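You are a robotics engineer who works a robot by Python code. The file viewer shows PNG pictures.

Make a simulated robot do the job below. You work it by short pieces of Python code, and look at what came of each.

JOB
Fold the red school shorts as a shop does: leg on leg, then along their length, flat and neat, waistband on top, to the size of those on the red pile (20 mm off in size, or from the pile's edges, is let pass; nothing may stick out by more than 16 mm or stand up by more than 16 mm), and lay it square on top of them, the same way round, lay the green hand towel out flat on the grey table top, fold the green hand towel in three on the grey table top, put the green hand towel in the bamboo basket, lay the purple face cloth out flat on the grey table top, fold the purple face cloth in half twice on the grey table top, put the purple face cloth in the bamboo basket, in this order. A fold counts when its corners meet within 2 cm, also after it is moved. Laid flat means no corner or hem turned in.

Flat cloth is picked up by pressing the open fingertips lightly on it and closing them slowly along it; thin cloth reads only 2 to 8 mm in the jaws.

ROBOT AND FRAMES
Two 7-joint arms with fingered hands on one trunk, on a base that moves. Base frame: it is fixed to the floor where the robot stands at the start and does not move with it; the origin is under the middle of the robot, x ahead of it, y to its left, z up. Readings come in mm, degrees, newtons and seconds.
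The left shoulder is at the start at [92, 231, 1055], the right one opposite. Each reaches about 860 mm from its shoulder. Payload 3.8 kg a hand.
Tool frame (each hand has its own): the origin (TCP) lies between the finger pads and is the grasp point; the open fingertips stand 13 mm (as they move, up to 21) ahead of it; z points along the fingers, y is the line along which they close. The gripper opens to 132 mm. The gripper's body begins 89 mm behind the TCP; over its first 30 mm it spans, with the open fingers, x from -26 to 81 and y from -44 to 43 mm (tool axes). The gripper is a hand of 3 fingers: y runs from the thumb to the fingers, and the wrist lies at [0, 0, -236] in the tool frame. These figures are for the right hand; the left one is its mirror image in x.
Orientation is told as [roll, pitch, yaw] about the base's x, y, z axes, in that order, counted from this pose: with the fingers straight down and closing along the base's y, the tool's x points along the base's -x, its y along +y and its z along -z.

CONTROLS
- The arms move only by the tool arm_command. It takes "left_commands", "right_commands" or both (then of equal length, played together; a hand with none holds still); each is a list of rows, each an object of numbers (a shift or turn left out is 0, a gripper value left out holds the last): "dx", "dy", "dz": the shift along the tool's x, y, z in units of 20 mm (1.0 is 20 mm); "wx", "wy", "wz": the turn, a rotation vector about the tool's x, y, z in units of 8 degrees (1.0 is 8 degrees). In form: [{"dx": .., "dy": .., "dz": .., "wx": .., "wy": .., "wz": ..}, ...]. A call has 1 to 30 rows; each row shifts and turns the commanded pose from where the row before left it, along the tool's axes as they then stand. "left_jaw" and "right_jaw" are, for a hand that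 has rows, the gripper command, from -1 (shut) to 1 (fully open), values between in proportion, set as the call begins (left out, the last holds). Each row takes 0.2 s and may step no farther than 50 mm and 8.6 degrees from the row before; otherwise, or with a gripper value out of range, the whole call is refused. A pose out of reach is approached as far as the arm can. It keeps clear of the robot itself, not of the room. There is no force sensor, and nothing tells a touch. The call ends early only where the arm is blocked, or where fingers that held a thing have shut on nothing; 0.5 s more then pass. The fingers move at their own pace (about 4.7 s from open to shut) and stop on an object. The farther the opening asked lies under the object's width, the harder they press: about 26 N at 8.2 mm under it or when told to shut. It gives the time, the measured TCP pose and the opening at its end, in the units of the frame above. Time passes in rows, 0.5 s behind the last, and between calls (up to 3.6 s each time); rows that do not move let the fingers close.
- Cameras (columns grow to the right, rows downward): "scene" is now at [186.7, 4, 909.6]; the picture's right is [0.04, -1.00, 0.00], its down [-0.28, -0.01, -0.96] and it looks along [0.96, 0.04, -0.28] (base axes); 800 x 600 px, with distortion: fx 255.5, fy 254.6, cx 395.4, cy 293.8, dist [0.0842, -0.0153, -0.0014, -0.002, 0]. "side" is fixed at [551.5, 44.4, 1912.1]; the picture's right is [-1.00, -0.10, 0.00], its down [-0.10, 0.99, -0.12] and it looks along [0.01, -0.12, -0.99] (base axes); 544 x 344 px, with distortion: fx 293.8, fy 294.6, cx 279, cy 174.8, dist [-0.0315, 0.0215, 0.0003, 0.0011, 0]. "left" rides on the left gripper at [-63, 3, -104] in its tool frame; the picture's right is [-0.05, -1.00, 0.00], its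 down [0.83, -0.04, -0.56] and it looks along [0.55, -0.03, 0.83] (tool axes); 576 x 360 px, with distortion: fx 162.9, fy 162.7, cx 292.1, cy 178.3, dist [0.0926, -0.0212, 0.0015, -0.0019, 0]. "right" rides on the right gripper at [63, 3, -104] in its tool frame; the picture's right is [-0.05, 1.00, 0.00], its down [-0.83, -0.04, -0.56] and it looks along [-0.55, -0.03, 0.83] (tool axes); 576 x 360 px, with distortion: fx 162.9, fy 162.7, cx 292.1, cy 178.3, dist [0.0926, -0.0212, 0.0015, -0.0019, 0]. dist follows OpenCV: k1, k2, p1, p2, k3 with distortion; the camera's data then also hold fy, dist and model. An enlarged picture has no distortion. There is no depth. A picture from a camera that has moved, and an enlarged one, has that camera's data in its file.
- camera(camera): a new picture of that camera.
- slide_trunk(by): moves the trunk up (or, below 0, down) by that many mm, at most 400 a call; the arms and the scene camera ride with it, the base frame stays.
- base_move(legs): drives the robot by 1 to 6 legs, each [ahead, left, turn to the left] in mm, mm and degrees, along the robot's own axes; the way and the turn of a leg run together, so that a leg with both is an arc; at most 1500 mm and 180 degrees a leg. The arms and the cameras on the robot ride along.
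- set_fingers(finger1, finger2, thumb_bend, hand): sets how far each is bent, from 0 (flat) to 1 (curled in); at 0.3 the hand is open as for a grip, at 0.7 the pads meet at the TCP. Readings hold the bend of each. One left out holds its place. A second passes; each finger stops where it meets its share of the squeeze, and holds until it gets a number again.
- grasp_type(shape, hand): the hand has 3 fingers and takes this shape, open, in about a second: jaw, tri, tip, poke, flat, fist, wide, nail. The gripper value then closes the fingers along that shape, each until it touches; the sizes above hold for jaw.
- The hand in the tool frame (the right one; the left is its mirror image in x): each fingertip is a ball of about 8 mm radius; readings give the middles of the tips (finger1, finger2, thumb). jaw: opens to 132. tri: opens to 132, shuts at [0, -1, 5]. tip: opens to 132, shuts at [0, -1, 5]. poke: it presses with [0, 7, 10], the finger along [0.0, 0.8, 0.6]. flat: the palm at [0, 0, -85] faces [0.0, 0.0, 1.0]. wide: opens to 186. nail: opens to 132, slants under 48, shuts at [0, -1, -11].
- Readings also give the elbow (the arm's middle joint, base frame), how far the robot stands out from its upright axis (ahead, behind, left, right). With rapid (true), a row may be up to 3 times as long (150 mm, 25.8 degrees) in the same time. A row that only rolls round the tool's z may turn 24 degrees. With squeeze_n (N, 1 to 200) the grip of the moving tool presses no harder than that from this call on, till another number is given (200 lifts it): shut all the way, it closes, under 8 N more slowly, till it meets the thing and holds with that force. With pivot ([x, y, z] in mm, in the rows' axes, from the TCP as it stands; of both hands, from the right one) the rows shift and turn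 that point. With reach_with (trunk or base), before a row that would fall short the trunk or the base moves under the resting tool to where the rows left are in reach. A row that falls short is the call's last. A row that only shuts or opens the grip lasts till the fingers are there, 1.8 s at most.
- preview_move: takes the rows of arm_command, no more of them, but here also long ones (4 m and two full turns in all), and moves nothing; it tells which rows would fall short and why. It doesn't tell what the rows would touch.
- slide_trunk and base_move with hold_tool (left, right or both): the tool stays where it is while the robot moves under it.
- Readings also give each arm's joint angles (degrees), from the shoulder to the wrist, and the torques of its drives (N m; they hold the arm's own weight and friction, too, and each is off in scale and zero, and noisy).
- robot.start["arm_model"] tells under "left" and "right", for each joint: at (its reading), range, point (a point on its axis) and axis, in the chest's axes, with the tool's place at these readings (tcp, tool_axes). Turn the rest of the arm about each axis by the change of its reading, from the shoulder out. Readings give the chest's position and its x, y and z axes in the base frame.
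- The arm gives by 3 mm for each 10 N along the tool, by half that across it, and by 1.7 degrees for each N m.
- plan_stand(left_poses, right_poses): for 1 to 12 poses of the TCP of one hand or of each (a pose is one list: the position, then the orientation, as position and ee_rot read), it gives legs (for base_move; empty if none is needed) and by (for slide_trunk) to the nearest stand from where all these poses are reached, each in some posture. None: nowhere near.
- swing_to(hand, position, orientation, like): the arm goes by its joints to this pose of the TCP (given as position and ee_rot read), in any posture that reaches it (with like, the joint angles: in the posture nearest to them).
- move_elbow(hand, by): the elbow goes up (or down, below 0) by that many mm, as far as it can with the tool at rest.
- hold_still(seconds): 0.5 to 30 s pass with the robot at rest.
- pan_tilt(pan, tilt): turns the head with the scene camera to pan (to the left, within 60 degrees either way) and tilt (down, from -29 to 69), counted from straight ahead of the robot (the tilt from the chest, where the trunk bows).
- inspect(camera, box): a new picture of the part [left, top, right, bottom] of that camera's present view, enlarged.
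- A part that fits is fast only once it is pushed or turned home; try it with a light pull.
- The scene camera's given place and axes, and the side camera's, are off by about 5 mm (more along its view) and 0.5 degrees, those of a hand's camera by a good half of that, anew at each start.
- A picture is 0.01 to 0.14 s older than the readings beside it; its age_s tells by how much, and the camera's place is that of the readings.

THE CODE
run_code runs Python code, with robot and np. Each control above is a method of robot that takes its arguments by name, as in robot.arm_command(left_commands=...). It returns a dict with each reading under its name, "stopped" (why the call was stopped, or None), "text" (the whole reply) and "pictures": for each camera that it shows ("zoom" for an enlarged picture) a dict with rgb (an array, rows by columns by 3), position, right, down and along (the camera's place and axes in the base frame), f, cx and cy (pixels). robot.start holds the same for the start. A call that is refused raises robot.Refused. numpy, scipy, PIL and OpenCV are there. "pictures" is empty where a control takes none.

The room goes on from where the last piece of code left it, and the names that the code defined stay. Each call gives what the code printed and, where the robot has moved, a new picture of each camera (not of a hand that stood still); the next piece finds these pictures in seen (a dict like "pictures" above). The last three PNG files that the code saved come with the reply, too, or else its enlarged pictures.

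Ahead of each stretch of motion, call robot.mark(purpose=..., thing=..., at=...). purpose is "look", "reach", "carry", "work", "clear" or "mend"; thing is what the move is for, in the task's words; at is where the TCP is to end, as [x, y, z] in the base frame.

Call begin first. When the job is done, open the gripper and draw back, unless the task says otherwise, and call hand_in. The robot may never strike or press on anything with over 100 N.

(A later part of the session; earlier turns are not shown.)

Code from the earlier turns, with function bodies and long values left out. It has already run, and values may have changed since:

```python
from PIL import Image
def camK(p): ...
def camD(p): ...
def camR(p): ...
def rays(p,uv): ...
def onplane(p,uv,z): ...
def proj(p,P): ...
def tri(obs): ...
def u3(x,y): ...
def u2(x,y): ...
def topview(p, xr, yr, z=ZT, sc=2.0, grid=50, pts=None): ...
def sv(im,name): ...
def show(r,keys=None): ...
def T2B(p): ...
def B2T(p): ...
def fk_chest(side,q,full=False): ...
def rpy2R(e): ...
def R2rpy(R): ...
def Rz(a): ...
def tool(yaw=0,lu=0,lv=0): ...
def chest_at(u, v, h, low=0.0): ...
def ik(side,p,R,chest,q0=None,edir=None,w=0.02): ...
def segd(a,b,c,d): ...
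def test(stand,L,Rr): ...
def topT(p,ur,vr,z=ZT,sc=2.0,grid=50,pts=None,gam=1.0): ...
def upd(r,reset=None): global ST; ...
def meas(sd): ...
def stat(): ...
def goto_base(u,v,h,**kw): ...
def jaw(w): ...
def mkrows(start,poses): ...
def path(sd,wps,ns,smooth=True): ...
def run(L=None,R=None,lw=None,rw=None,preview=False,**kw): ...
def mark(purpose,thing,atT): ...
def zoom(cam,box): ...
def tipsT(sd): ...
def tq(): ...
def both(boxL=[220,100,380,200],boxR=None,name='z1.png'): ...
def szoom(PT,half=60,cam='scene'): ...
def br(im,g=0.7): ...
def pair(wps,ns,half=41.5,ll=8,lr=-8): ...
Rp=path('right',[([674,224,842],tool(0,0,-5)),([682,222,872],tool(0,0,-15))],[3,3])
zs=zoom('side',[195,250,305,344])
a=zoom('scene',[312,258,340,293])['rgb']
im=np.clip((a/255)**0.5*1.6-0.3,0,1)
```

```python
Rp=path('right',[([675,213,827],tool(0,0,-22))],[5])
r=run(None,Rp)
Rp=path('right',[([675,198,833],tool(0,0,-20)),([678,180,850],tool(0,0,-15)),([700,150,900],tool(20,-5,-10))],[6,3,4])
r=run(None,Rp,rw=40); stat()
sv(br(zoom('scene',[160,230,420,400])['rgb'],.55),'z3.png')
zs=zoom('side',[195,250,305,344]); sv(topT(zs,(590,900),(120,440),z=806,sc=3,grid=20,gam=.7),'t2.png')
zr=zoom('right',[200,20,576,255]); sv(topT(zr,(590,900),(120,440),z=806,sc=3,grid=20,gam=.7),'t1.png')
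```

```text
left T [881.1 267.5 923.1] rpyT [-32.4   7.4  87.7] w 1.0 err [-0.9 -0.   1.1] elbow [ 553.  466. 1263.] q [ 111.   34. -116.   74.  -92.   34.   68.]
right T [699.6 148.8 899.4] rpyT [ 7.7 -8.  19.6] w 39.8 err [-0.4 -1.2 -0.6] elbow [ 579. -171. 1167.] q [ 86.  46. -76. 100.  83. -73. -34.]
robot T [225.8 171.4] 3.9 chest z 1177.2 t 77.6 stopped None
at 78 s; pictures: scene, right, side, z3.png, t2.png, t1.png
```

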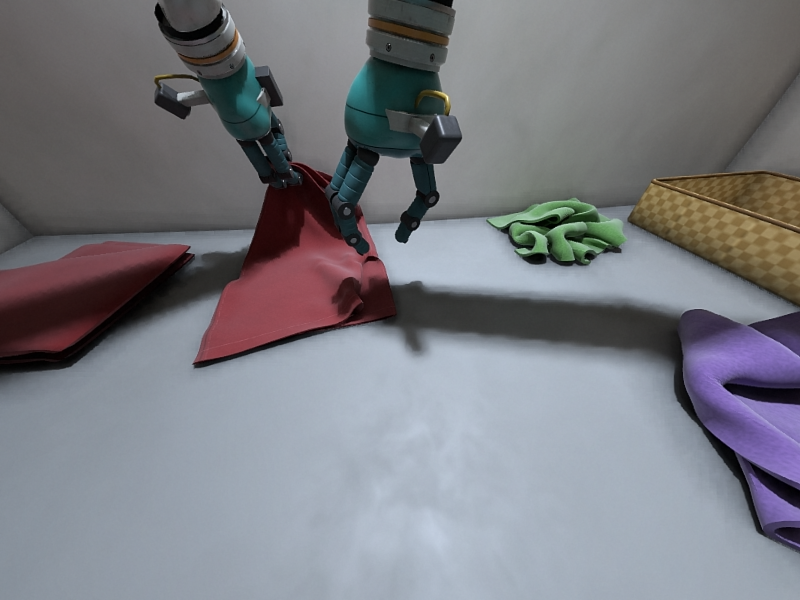

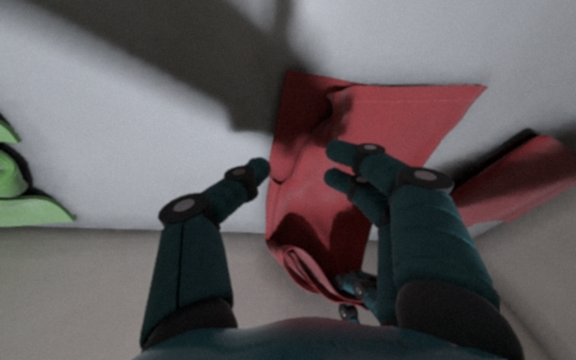

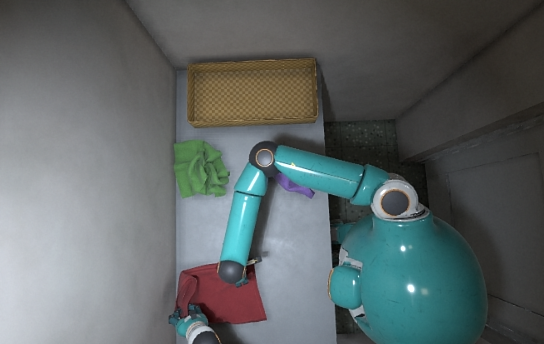

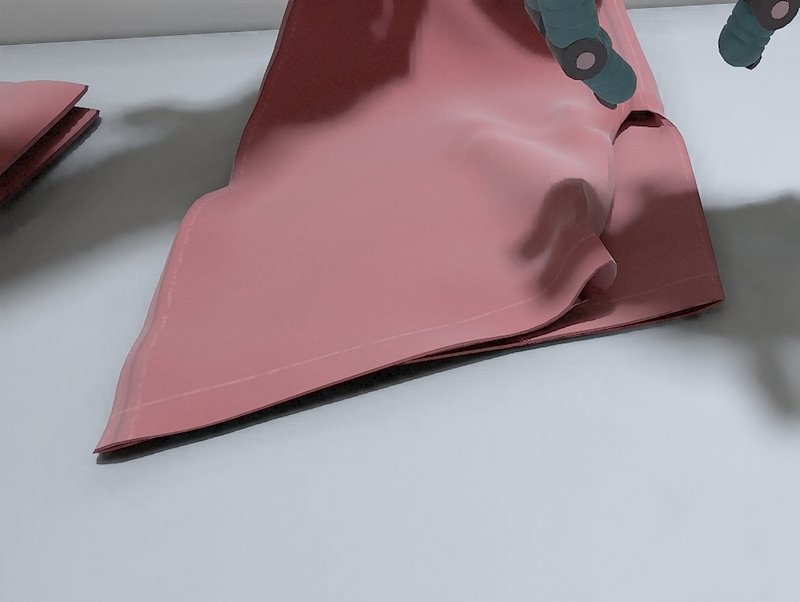

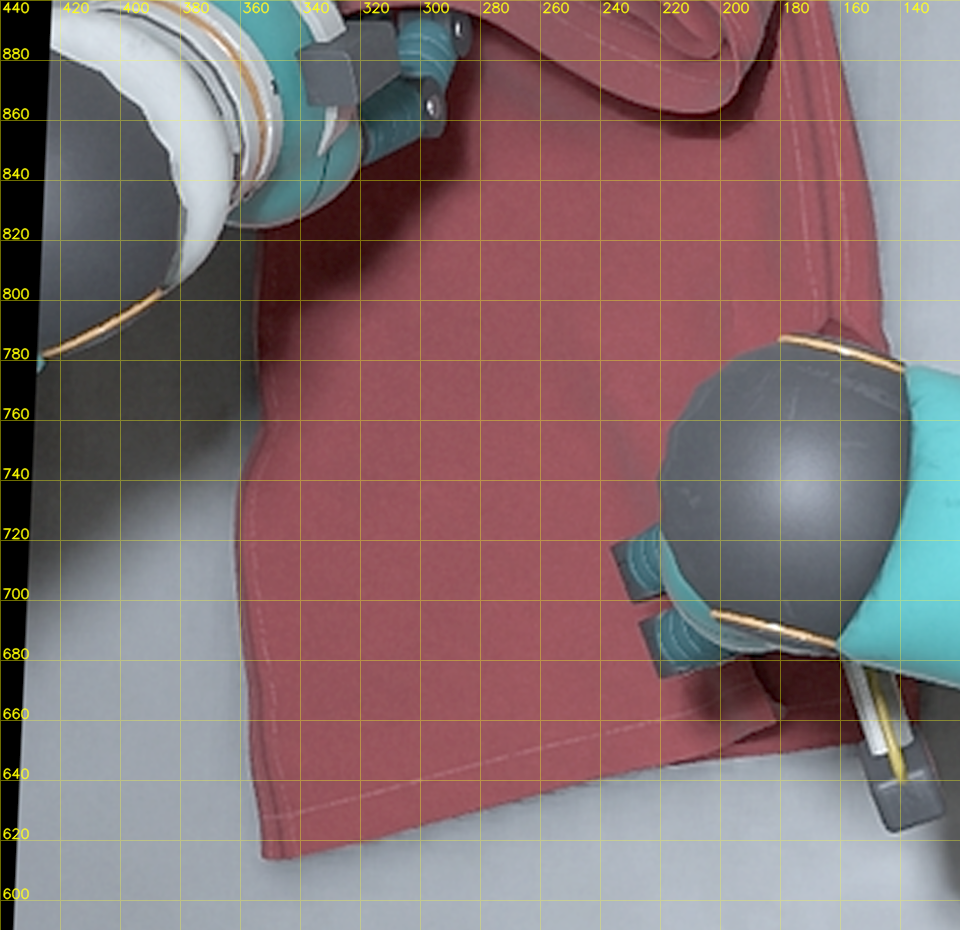

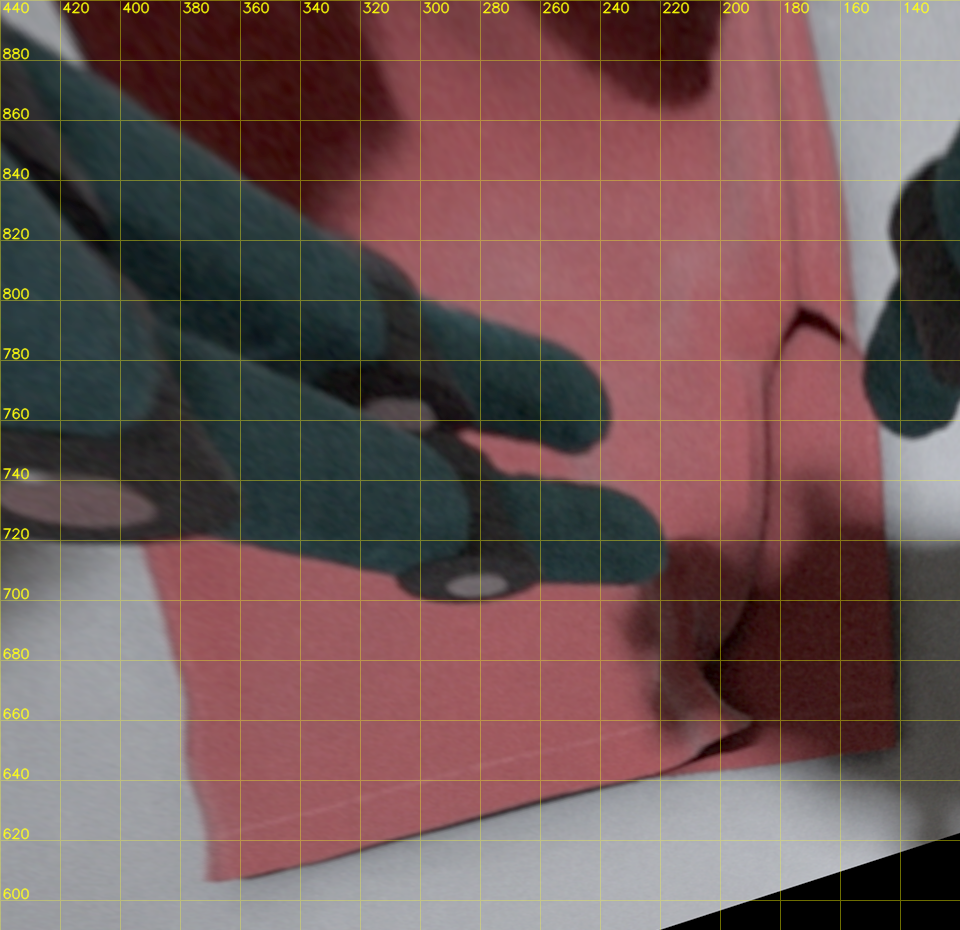

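```python
sv(br(zoom('scene',[315,255,405,330])['rgb'],.5),'z1.png')
a=zoom('right',[270,65,400,150])['rgb']; b=zoom('right',[255,225,385,320])['rgb']
Image.fromarray(br(np.hstack([a,b]),.5)).resize((1728,540),Image.LANCZOS).save('z2.png')
sv(br(zoom('scene',[240,140,360,230])['rgb'],.5),'z3.png')
```

```text
at 78 s; pictures: z1.png, z2.png, z3.png
```

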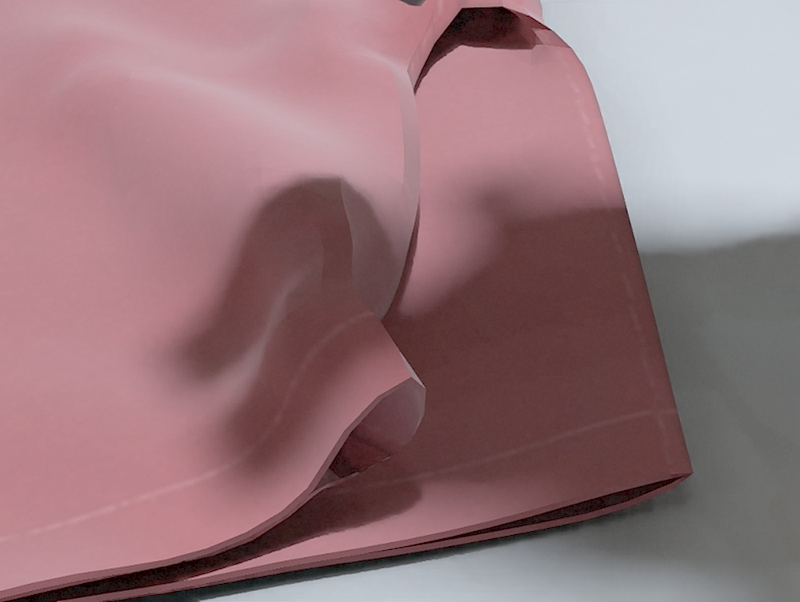

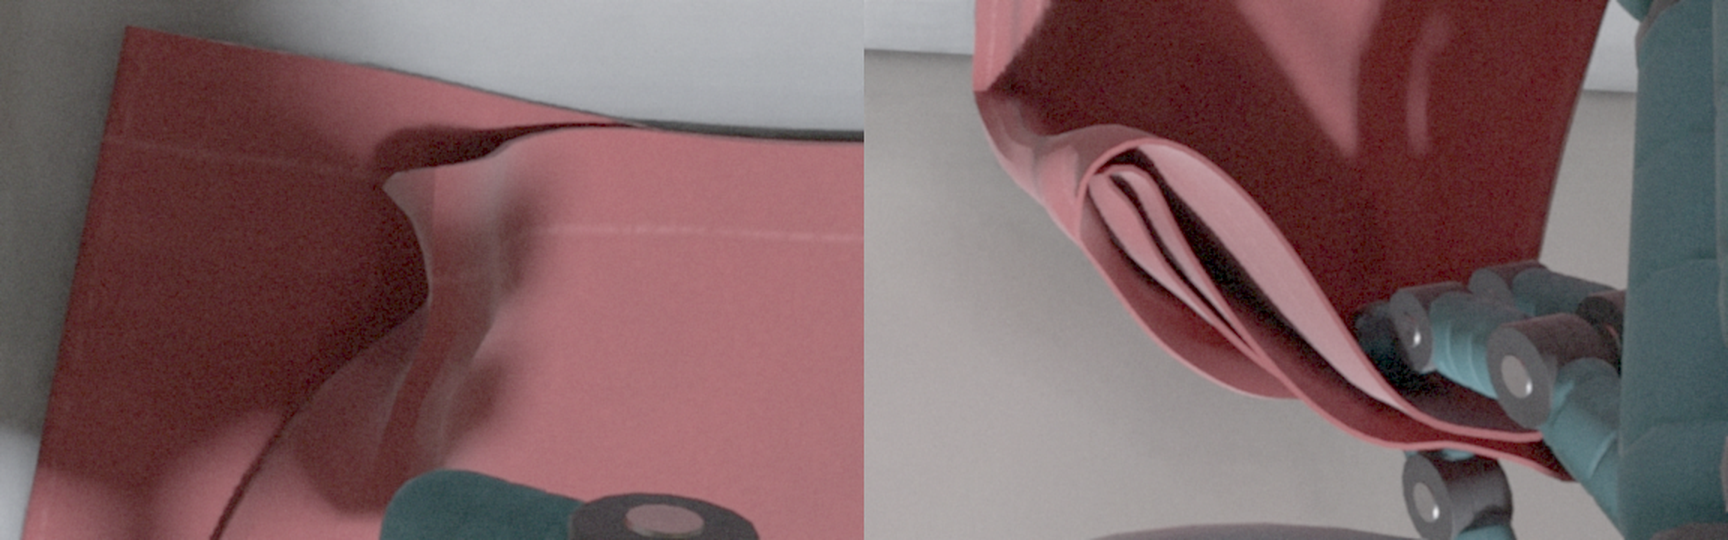

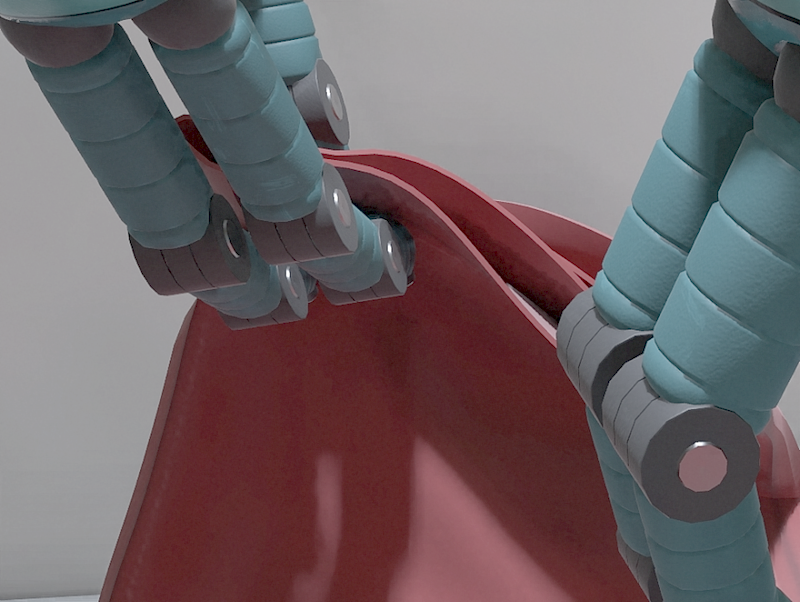

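```python
mark('mend','red school shorts',[678,198,820])
Rp=path('right',[([682,192,862],tool(5,0,-2)),([678,199,840],None),([678,197,820],None),([678,190,819.5],None)],[5,2,4,3])
r=run(None,Rp,rw=8); stat()
sv(br(zoom('scene',[300,245,420,335])['rgb'],.5),'z1.png')
Rp=path('right',[([678,188,840],None),([695,160,895],tool(15,-5,-8))],[2,4])
r=run(None,Rp); stat()
sv(br(zoom('scene',[300,245,420,335])['rgb'],.5),'z2.png')
```

```text
left T [881.  267.5 923.1] rpyT [-32.4   7.4  87.7] w 1.0 err [-1.  -0.   1.1] elbow [ 554.  466. 1263.] q [ 111.   34. -116.   74.  -92.   34.   68.]
right T [677.8 190.4 820.6] rpyT [ 2.2 -0.3  5.2] w 8.9 err [-0.2  0.4  1.1] elbow [ 590.  -96. 1126.] q [ 85.  31. -82.  88.  81. -75. -17.]
robot T [225.9 171.4] 3.9 chest z 1177.0 t 80.9 stopped None
left T [881.2 267.6 923.2] rpyT [-32.4   7.4  87.7] w 1.0 err [-0.8  0.1  1.2] elbow [ 553.  467. 1263.] q [ 111.   34. -116.   74.  -92.   34.   68.]
right T [694.7 159.6 894.2] rpyT [ 6.4 -6.8 14.5] w 8.6 err [-0.3 -0.4 -0.8] elbow [ 583. -154. 1169.] q [ 88.  44. -78.  99.  82. -74. -26.]
robot T [225.9 171.4] 3.9 chest z 1177.5 t 82.5 stopped None
at 83 s; pictures: scene, right, side, z1.png, z2.png
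```

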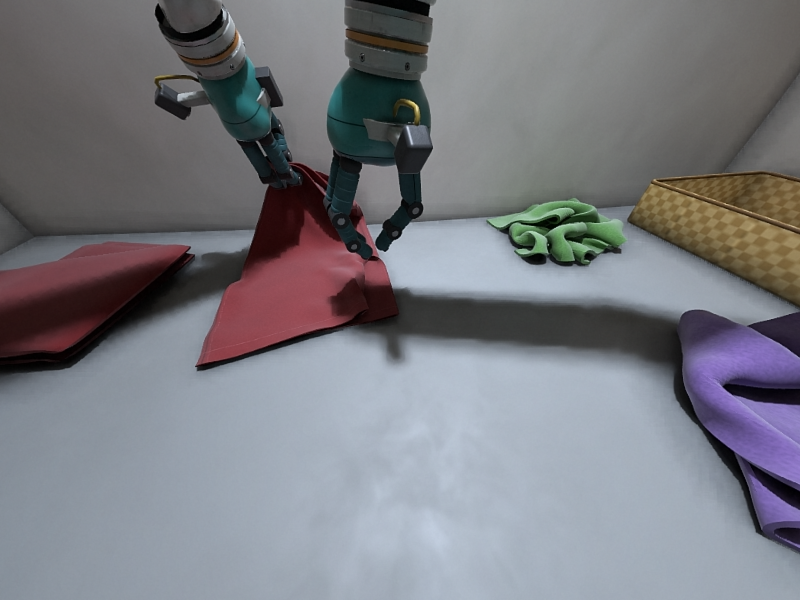

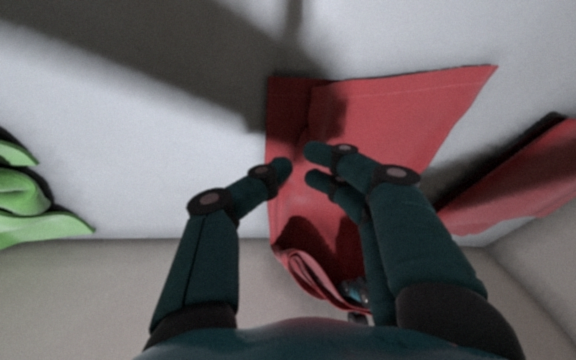

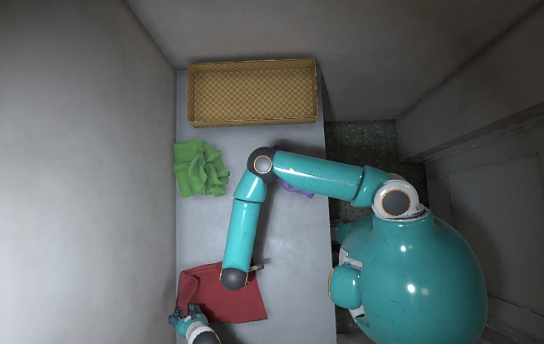

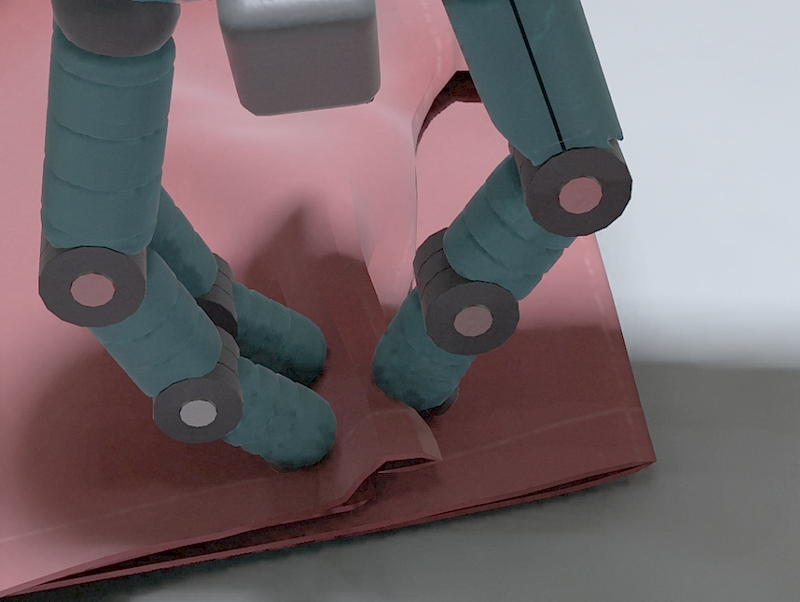

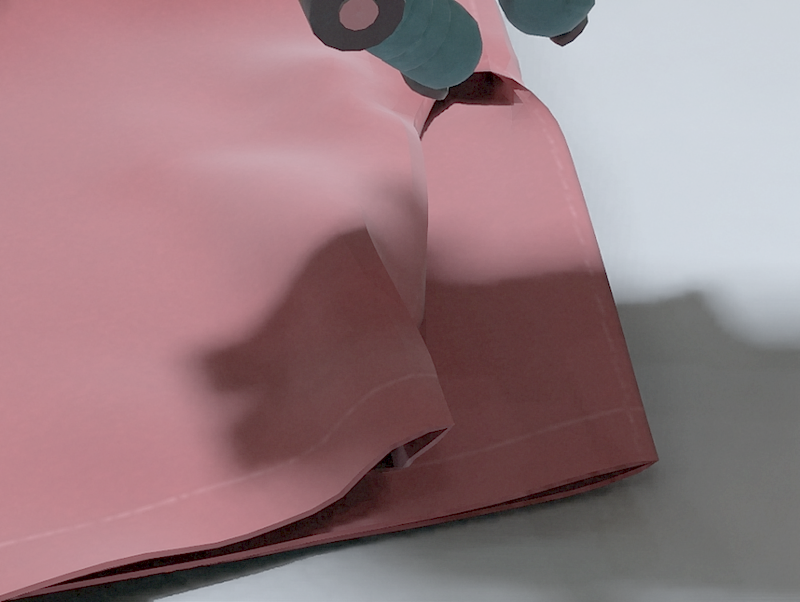

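```python
mark('mend','red school shorts',[498,296,819])
Rp=path('right',[([672,255,860],tool(10,0,-1.5)),([668,266,830],None),([668,266,818],None)],[7,4,3])
r=run(None,Rp,rw=70); stat(); tq()
Rp=path('right',[([610,276,818],tool(8,0,-1.5)),([500,296,818],tool(4,0,-1.5))],[6,9],smooth=False)
Lp=path('left',[([850,278,890],tool(90,-18,8)),([800,298,828],tool(90,3,7))],[6,9],smooth=False)
r=run(Lp,Rp,preview=True)
sv(br(zoom('scene',[160,130,420,400])['rgb'],.55),'z3.png')
```

```text
left T [880.9 267.3 923.5] rpyT [-32.4   7.3  87.7] w 1.0 err [-1.1 -0.2  1.5] elbow [ 553.  467. 1263.] q [ 111.   34. -116.   74.  -92.   34.   68.]
right T [668.  265.8 819.6] rpyT [ 1.7 -0.5  9.9] w 69.7 err [-0.  -0.2  1.6] elbow [ 589.  -22. 1123.] q [ 88.  19. -83.  76.  82. -76. -20.]
robot T [225.8 171.4] 3.9 chest z 1177.1 t 85.7 stopped None
tq [17.92, 5.02, 4.08, -3.28, -0.27, -0.22, -0.05] [14.19, 2.56, 5.35, -0.51, -0.05, 0.26, -0.08] 
 tips [[-12.1, 5.7, 4.1], [12.1, 4.1, 5.6], [0.2, -10.0, 2.4]] [[12.3, 43.1, 4.7], [-12.1, 41.7, 4.7], [-0.2, -44.6, 4.0]]
left_commands 15 rows, max step 9 mm 2.3 deg
right_commands 15 rows, max step 12 mm 0.4 deg
every row is in reach
left fingertips at the last pose, as now bent (base frame): [[742.0, 417.0, 824.0], [748.0, 393.0, 825.0], [760.0, 408.0, 825.0]]
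right fingertips at the last pose, as now bent (base frame): [[433.0, 401.0, 813.0], [457.0, 405.0, 814.0], [463.0, 318.0, 812.0]]
at 86 s; pictures: scene, right, side, z3.png
```

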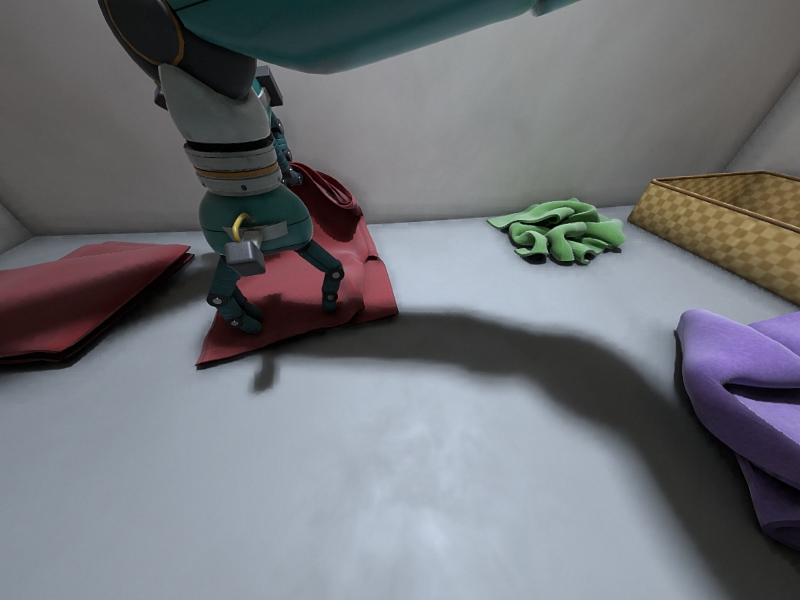

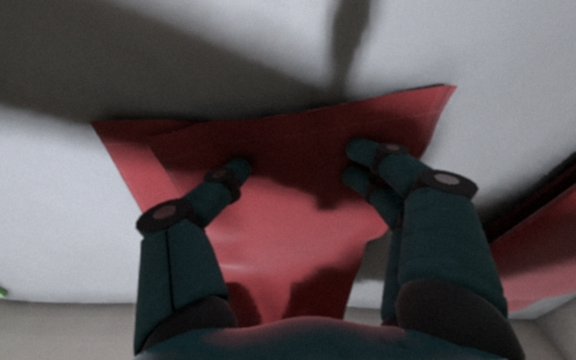

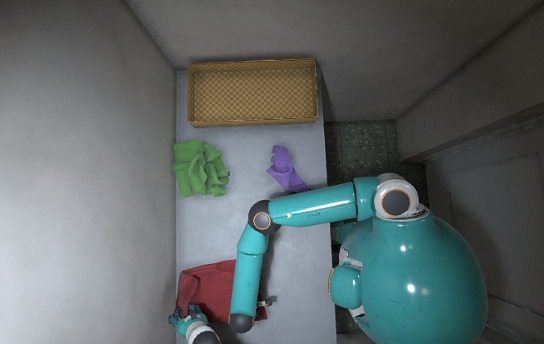

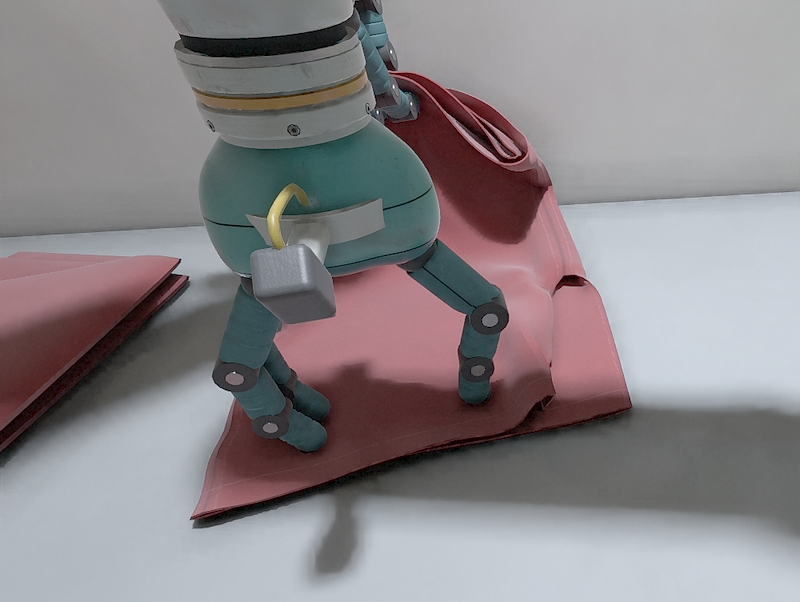

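```python
Rp=path('right',[([612,276,818],tool(8,0,-1.5)),([506,296,818],tool(4,0,-1.5))],[6,9],smooth=False)
Lp=path('left',[([852,278,888],tool(90,-18,8)),([786,298,830],tool(90,4,7))],[6,9],smooth=False)
r=run(Lp,Rp); stat()
sv(br(zoom('scene',[0,170,480,530])['rgb'],.55),'z3.png')
zs=zoom('side',[195,250,330,344]); sv(topT(zs,(440,880),(120,440),z=806,sc=2.5,grid=50,gam=.7),'t2.png')
sv(br(zoom('left',[180,60,420,280])['rgb'],.55),'z1.png')
```

```text
left T [784.9 297.7 831.2] rpyT [ 3.9  7.  90.1] w 0.2 err [-1.1 -0.3  1.2] elbow [ 562.  464. 1180.] q [  96.   30. -104.   54.  -61.   65.   32.]
right T [507.3 295.5 819.4] rpyT [ 1.5 -0.5  4.2] w 70.1 err [ 1.3 -0.5  1.4] elbow [ 583.    6. 1113.] q [ 88.  13. -86. 101.  74. -79.  17.]
robot T [225.8 171.4] 3.9 chest z 1176.8 t 89.2 stopped None
at 90 s; pictures: scene, right, left, side, z3.png, t2.png, z1.png
```

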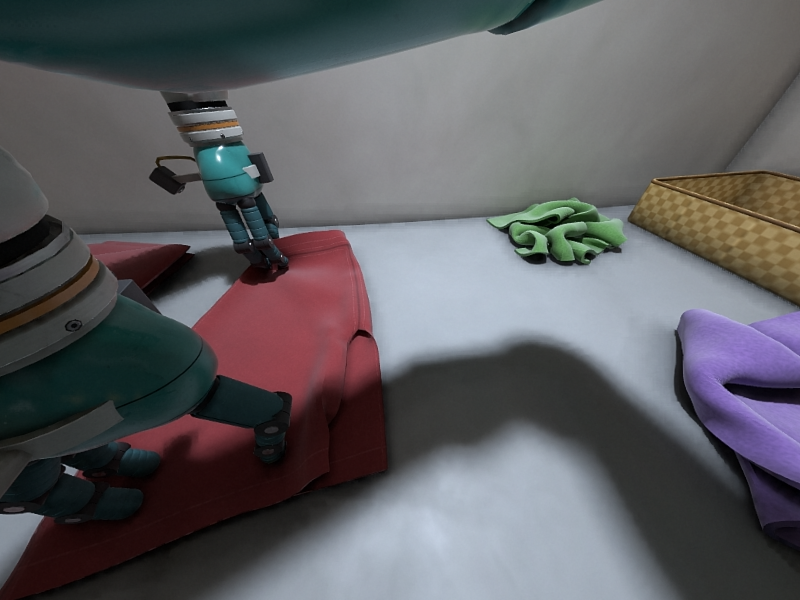

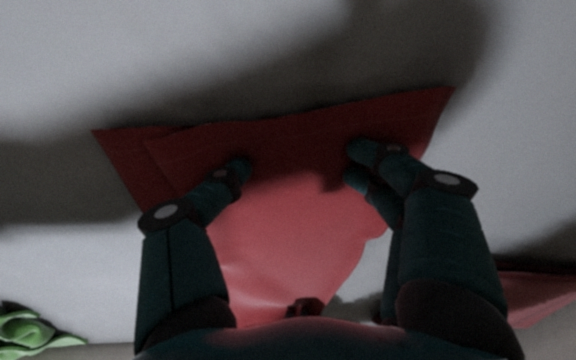

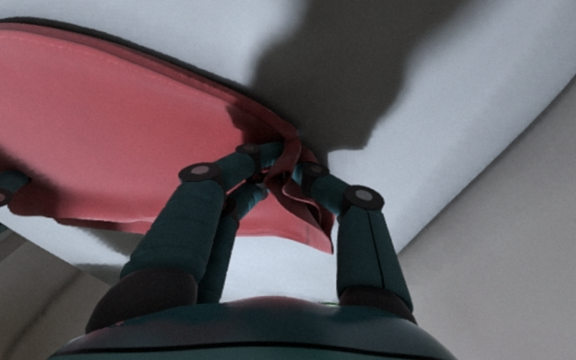

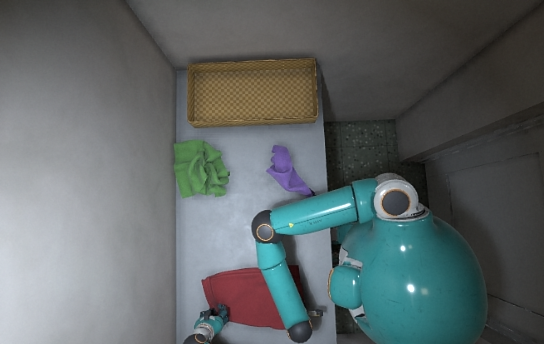

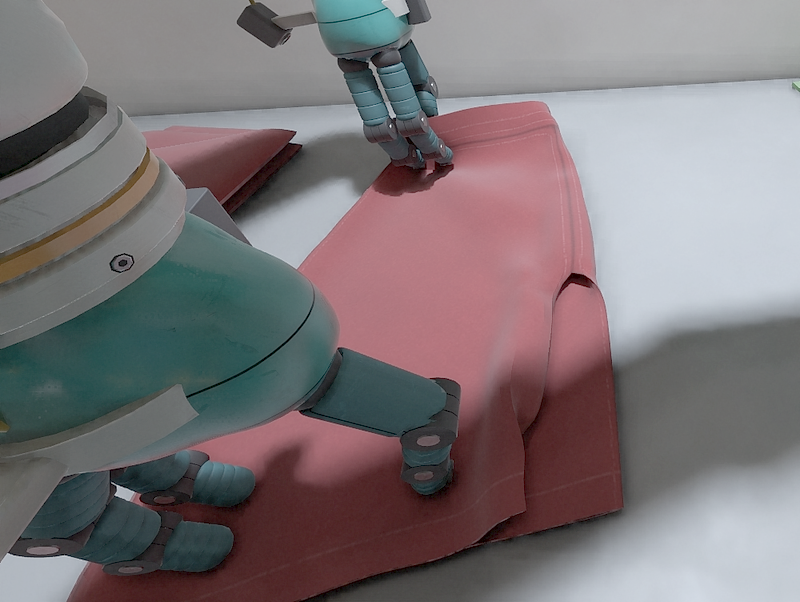

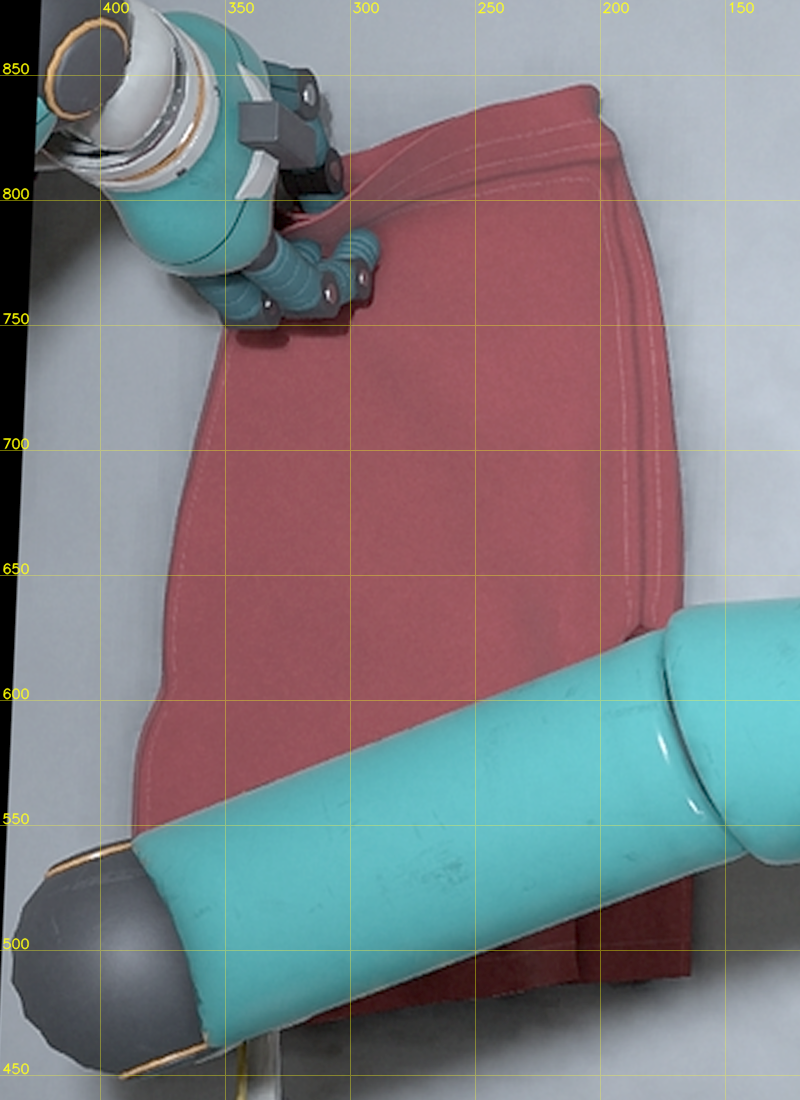

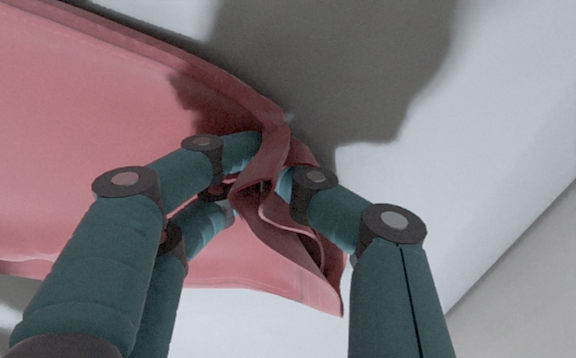

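```python
mark('clear','red school shorts',[700,400,900])
Lp=path('left',[([790,298,826],None),([803,298,832],None),([805,305,875],tool(90,0,7)),([690,400,915],tool(50,0,7))],[2,4,3,6])
Rp=path('right',[([506,296,850],None),([560,200,900],tool(4,0,-3)),([620,60,915],tool(4,0,-5))],[3,6,6])
r=run(Lp,Rp,lw=46,rw=46); stat()
sv(br(zoom('scene',[0,200,480,600])['rgb'],.55),'z3.png')
def sideT(ur,vr,z=806,sc=2.5,grid=50,gam=.7,pts=None):
    p=robot.camera(camera='side')['pictures']['side']
    c=proj(p,T2B([[u,v,z] for u in ur for v in vr]))
    b=[max(0,c[:,0].min()-2),max(0,c[:,1].min()-2),min(544,c[:,0].max()+2),min(344,c[:,1].max()+2)]
    return topT(zoom('side',b),ur,vr,z=z,sc=sc,grid=grid,gam=gam,pts=pts)
sv(sideT((440,880),(120,440)),'t2.png')
sv(br(zoom('scene',[230,205,370,310])['rgb'],.55),'z1.png')
```

```text
left T [689.7 400.4 915.6] rpyT [-4.5  5.1 49.5] w 45.7 err [-0.3  0.4  0.6] elbow [ 485.  612. 1269.] q [ 105.   63. -105.   99.  -72.   60.    5.]
right T [620.5  58.7 914.2] rpyT [ 4.8 -0.4  4.3] w 45.6 err [ 0.5 -1.3 -0.8] elbow [ 541. -247. 1188.] q [ 84.  62. -74. 120.  88. -78. -14.]
robot T [225.9 171.4] 3.9 chest z 1176.3 t 93.4 stopped None
at 93 s; pictures: scene, right, left, side, z3.png, t2.png, z1.png
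```

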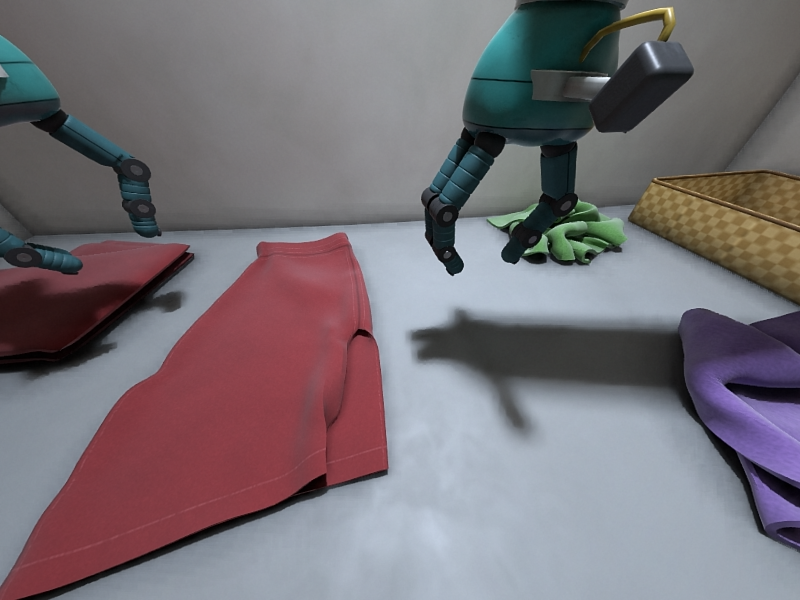

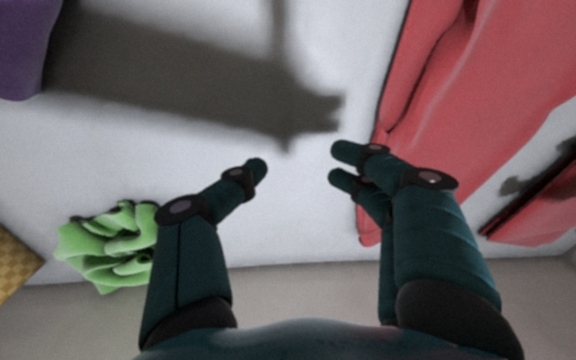

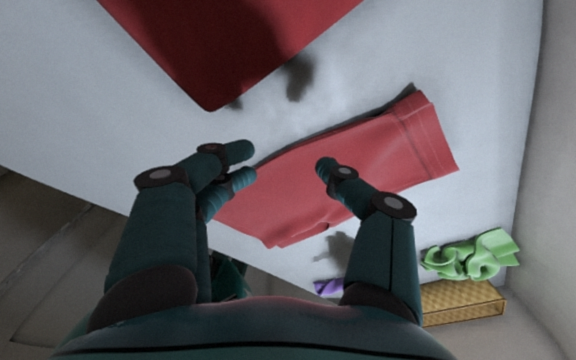

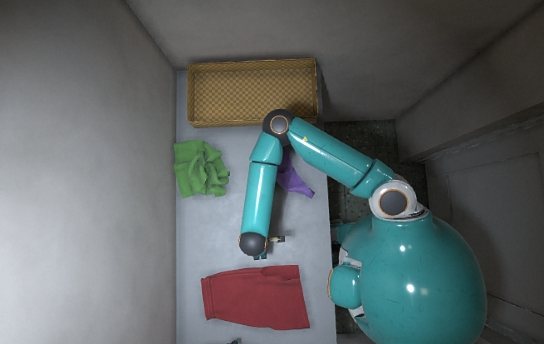

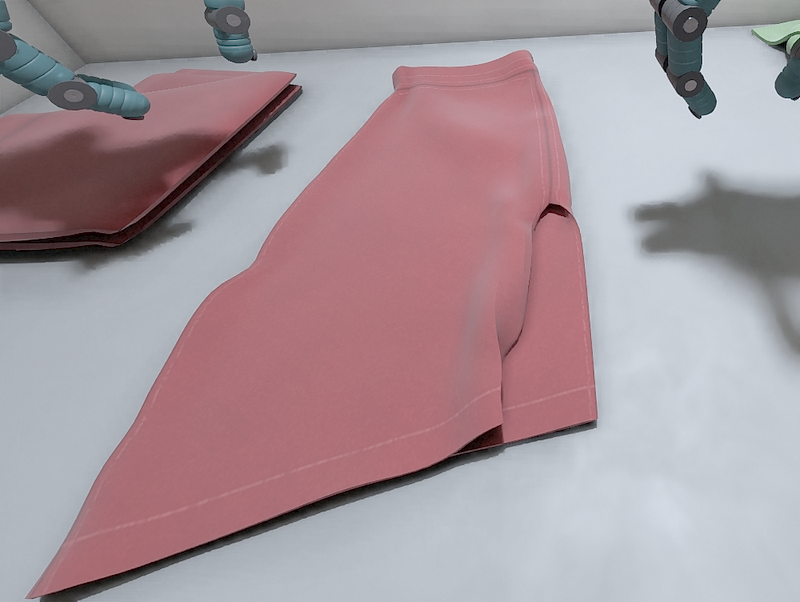

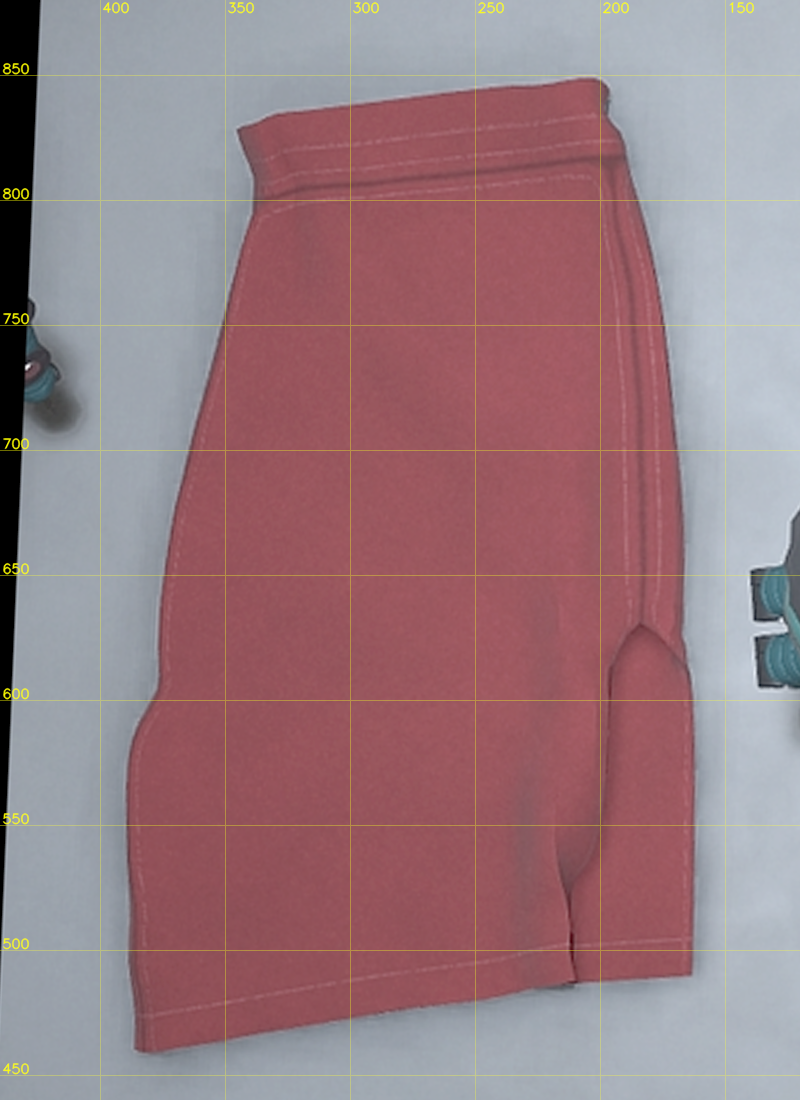

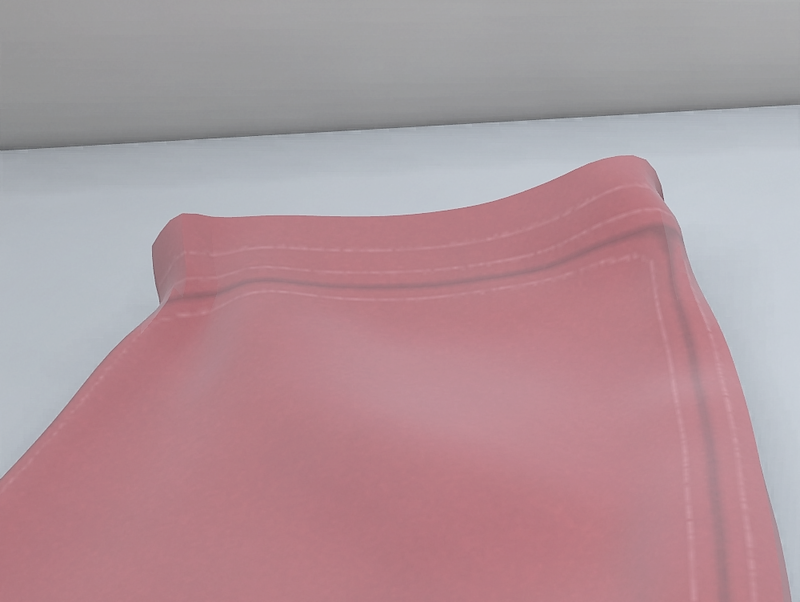

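```python
mark('mend','red school shorts',[480,370,821])
Lp=path('left',[([560,410,895],tool(95,0,6)),([478,378,858],tool(140,0,3))],[6,6])
r=run(Lp,None,preview=True)
assert 'every row is in reach' in r['text']
r=run(Lp,None,lw=40); stat()
zl=zoom('left',[170,60,410,210]); sv(br(zl['rgb'],.55),'z1.png')
sv(topT(zl,(420,560),(310,450),z=806,sc=5,grid=20,pts=tipsT('left'),gam=.6),'t1.png')
sv(br(zoom('scene',[0,480,160,600])['rgb'],.5),'z2.png')
```

```text
left_commands 12 rows, max step 26 mm 7.5 deg
every row is in reach
left fingertips at the last pose, as now bent (base frame): [[394.0, 421.0, 854.0], [414.0, 408.0, 854.0], [437.0, 468.0, 853.0]]
left T [477.9 378.1 858.2] rpyT [  2.1   2.  140. ] w 39.4 err [-0.1  0.1  0.2] elbow [ 462.  640. 1258.] q [ 102.   68. -114.  143. -109.   56.  143.]
right T [620.2  59.2 914.3] rpyT [ 4.8 -0.4  4.3] w 45.6 err [ 0.2 -0.8 -0.7] elbow [ 540. -247. 1188.] q [ 83.  62. -74. 120.  88. -78. -14.]
robot T [225.8 171.4] 3.9 chest z 1177.4 t 96.2 stopped None
at 96 s; pictures: scene, left, side, z1.png, t1.png, z2.png
```

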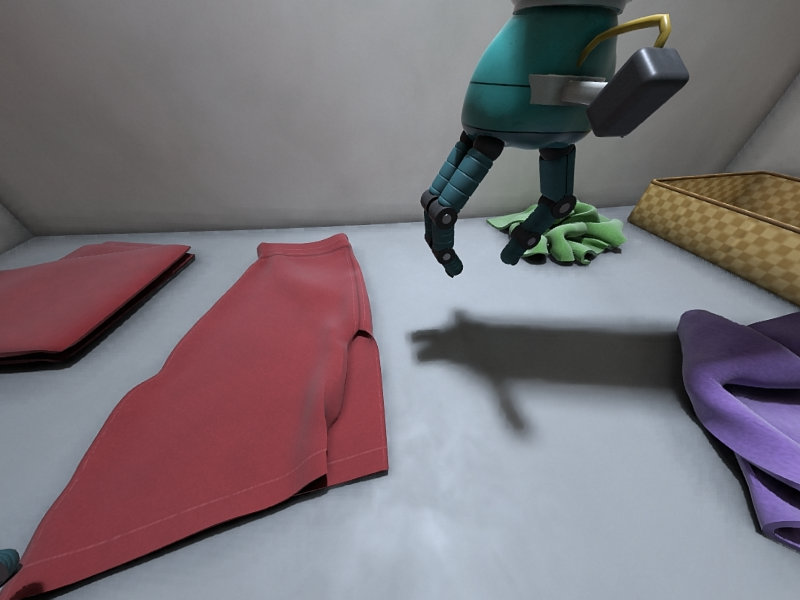

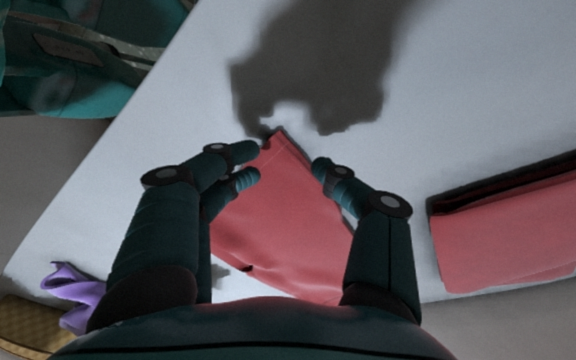

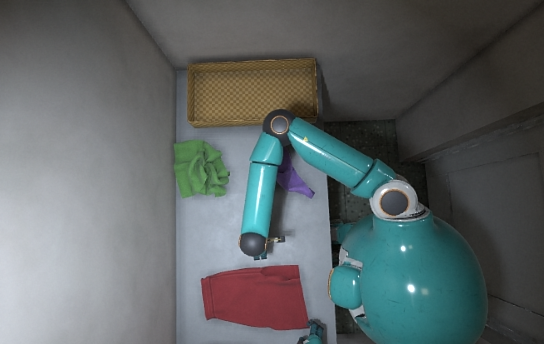

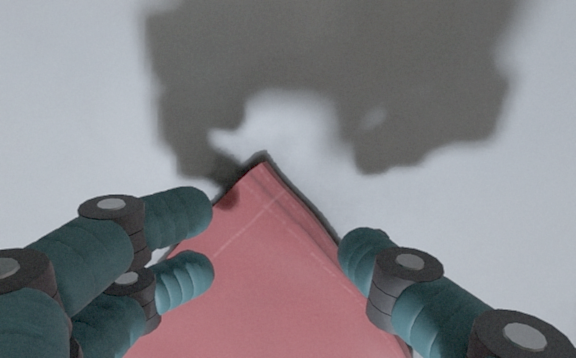

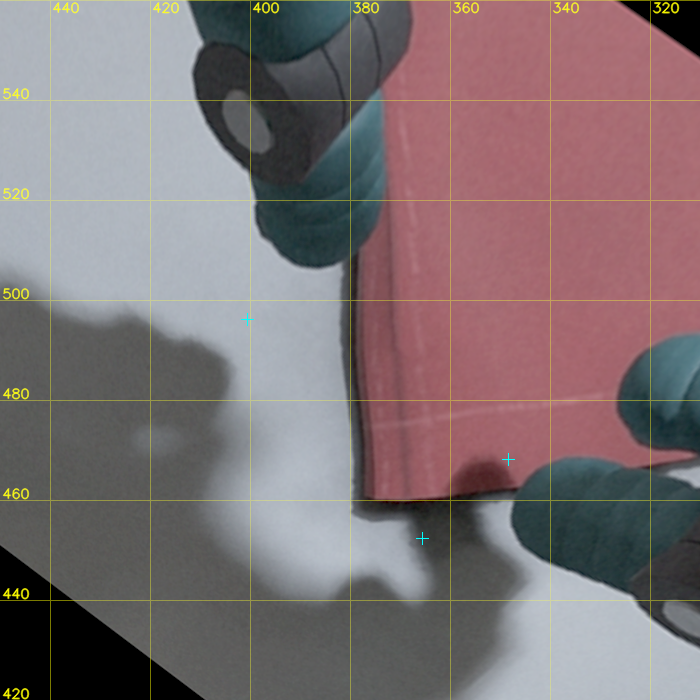

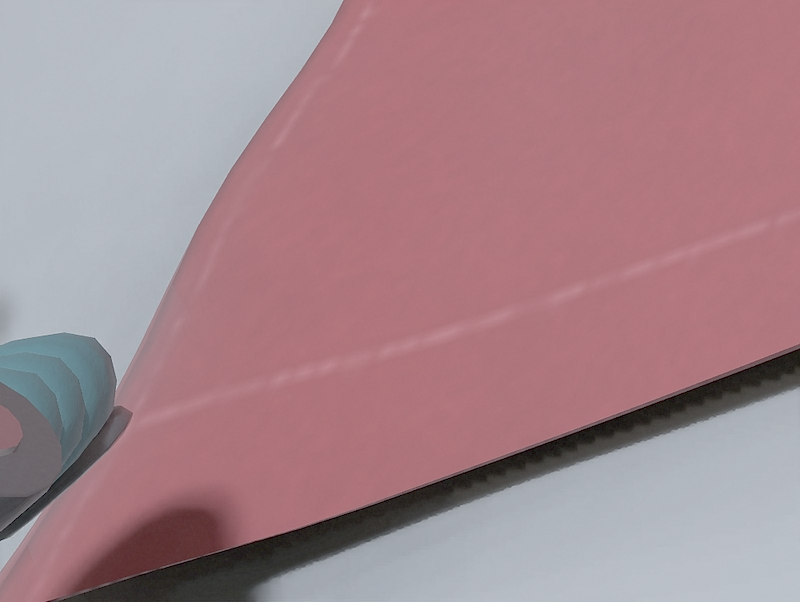

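```python
r=goto_base(193,125,15); stat()
Lp=path('left',[([463,368,845],tool(186,0,1.5))],[8])
Rp=path('right',[([600,40,900],tool(4,0,-5))],[8])
r=run(Lp,Rp,preview=True)
assert 'every row is in reach' in r['text']
r=run(Lp,Rp,lw=34); stat()
zl=zoom('left',[170,60,410,210]); sv(br(zl['rgb'],.55),'z1.png')
sv(topT(zl,(420,560),(310,450),z=806,sc=5,grid=20,pts=tipsT('left'),gam=.6),'t1.png')
```

```text
left T [401.8 376.9 858.7] rpyT [  2.1   2.  150.7] w 39.4 err [0. 0. 0.] elbow [ 336.  631. 1258.] q [ 102.   68. -114.  143. -109.   56.  143.]
right T [601.1  89.6 914.4] rpyT [ 4.8 -0.4 15.1] w 45.6 err [0. 0. 0.] elbow [ 580. -225. 1188.] q [ 83.  62. -74. 120.  88. -78. -14.]
robot T [190.8 128. ] 14.7 chest z 1177.4 t 97.7 stopped None
left_commands 8 rows, max step 8 mm 4.4 deg
right_commands 8 rows, max step 6 mm 1.4 deg
every row is in reach
left fingertips at the last pose, as now bent (base frame): [[403.0, 400.0, 841.0], [426.0, 405.0, 840.0], [401.0, 457.0, 840.0]]
right fingertips at the last pose, as now bent (base frame): [[571.0, 152.0, 897.0], [594.0, 157.0, 898.0], [596.0, 93.0, 893.0]]
left T [463.7 367.4 844.8] rpyT [   1.4    0.  -173.8] w 33.8 err [ 0.7 -0.6 -0.2] elbow [ 369.  611. 1238.] q [  98.   61. -108.  130. -102.   58.  171.]
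right T [600.6  40.2 899.2] rpyT [ 4.9 -0.4  4.2] w 45.6 err [ 0.6  0.2 -0.8] elbow [ 556. -271. 1189.] q [ 79.  70. -74. 125.  85. -75.  -7.]
robot T [190.6 127.8] 14.7 chest z 1177.3 t 99.7 stopped None
at 100 s; pictures: scene, right, left, side, z1.png, t1.png
```

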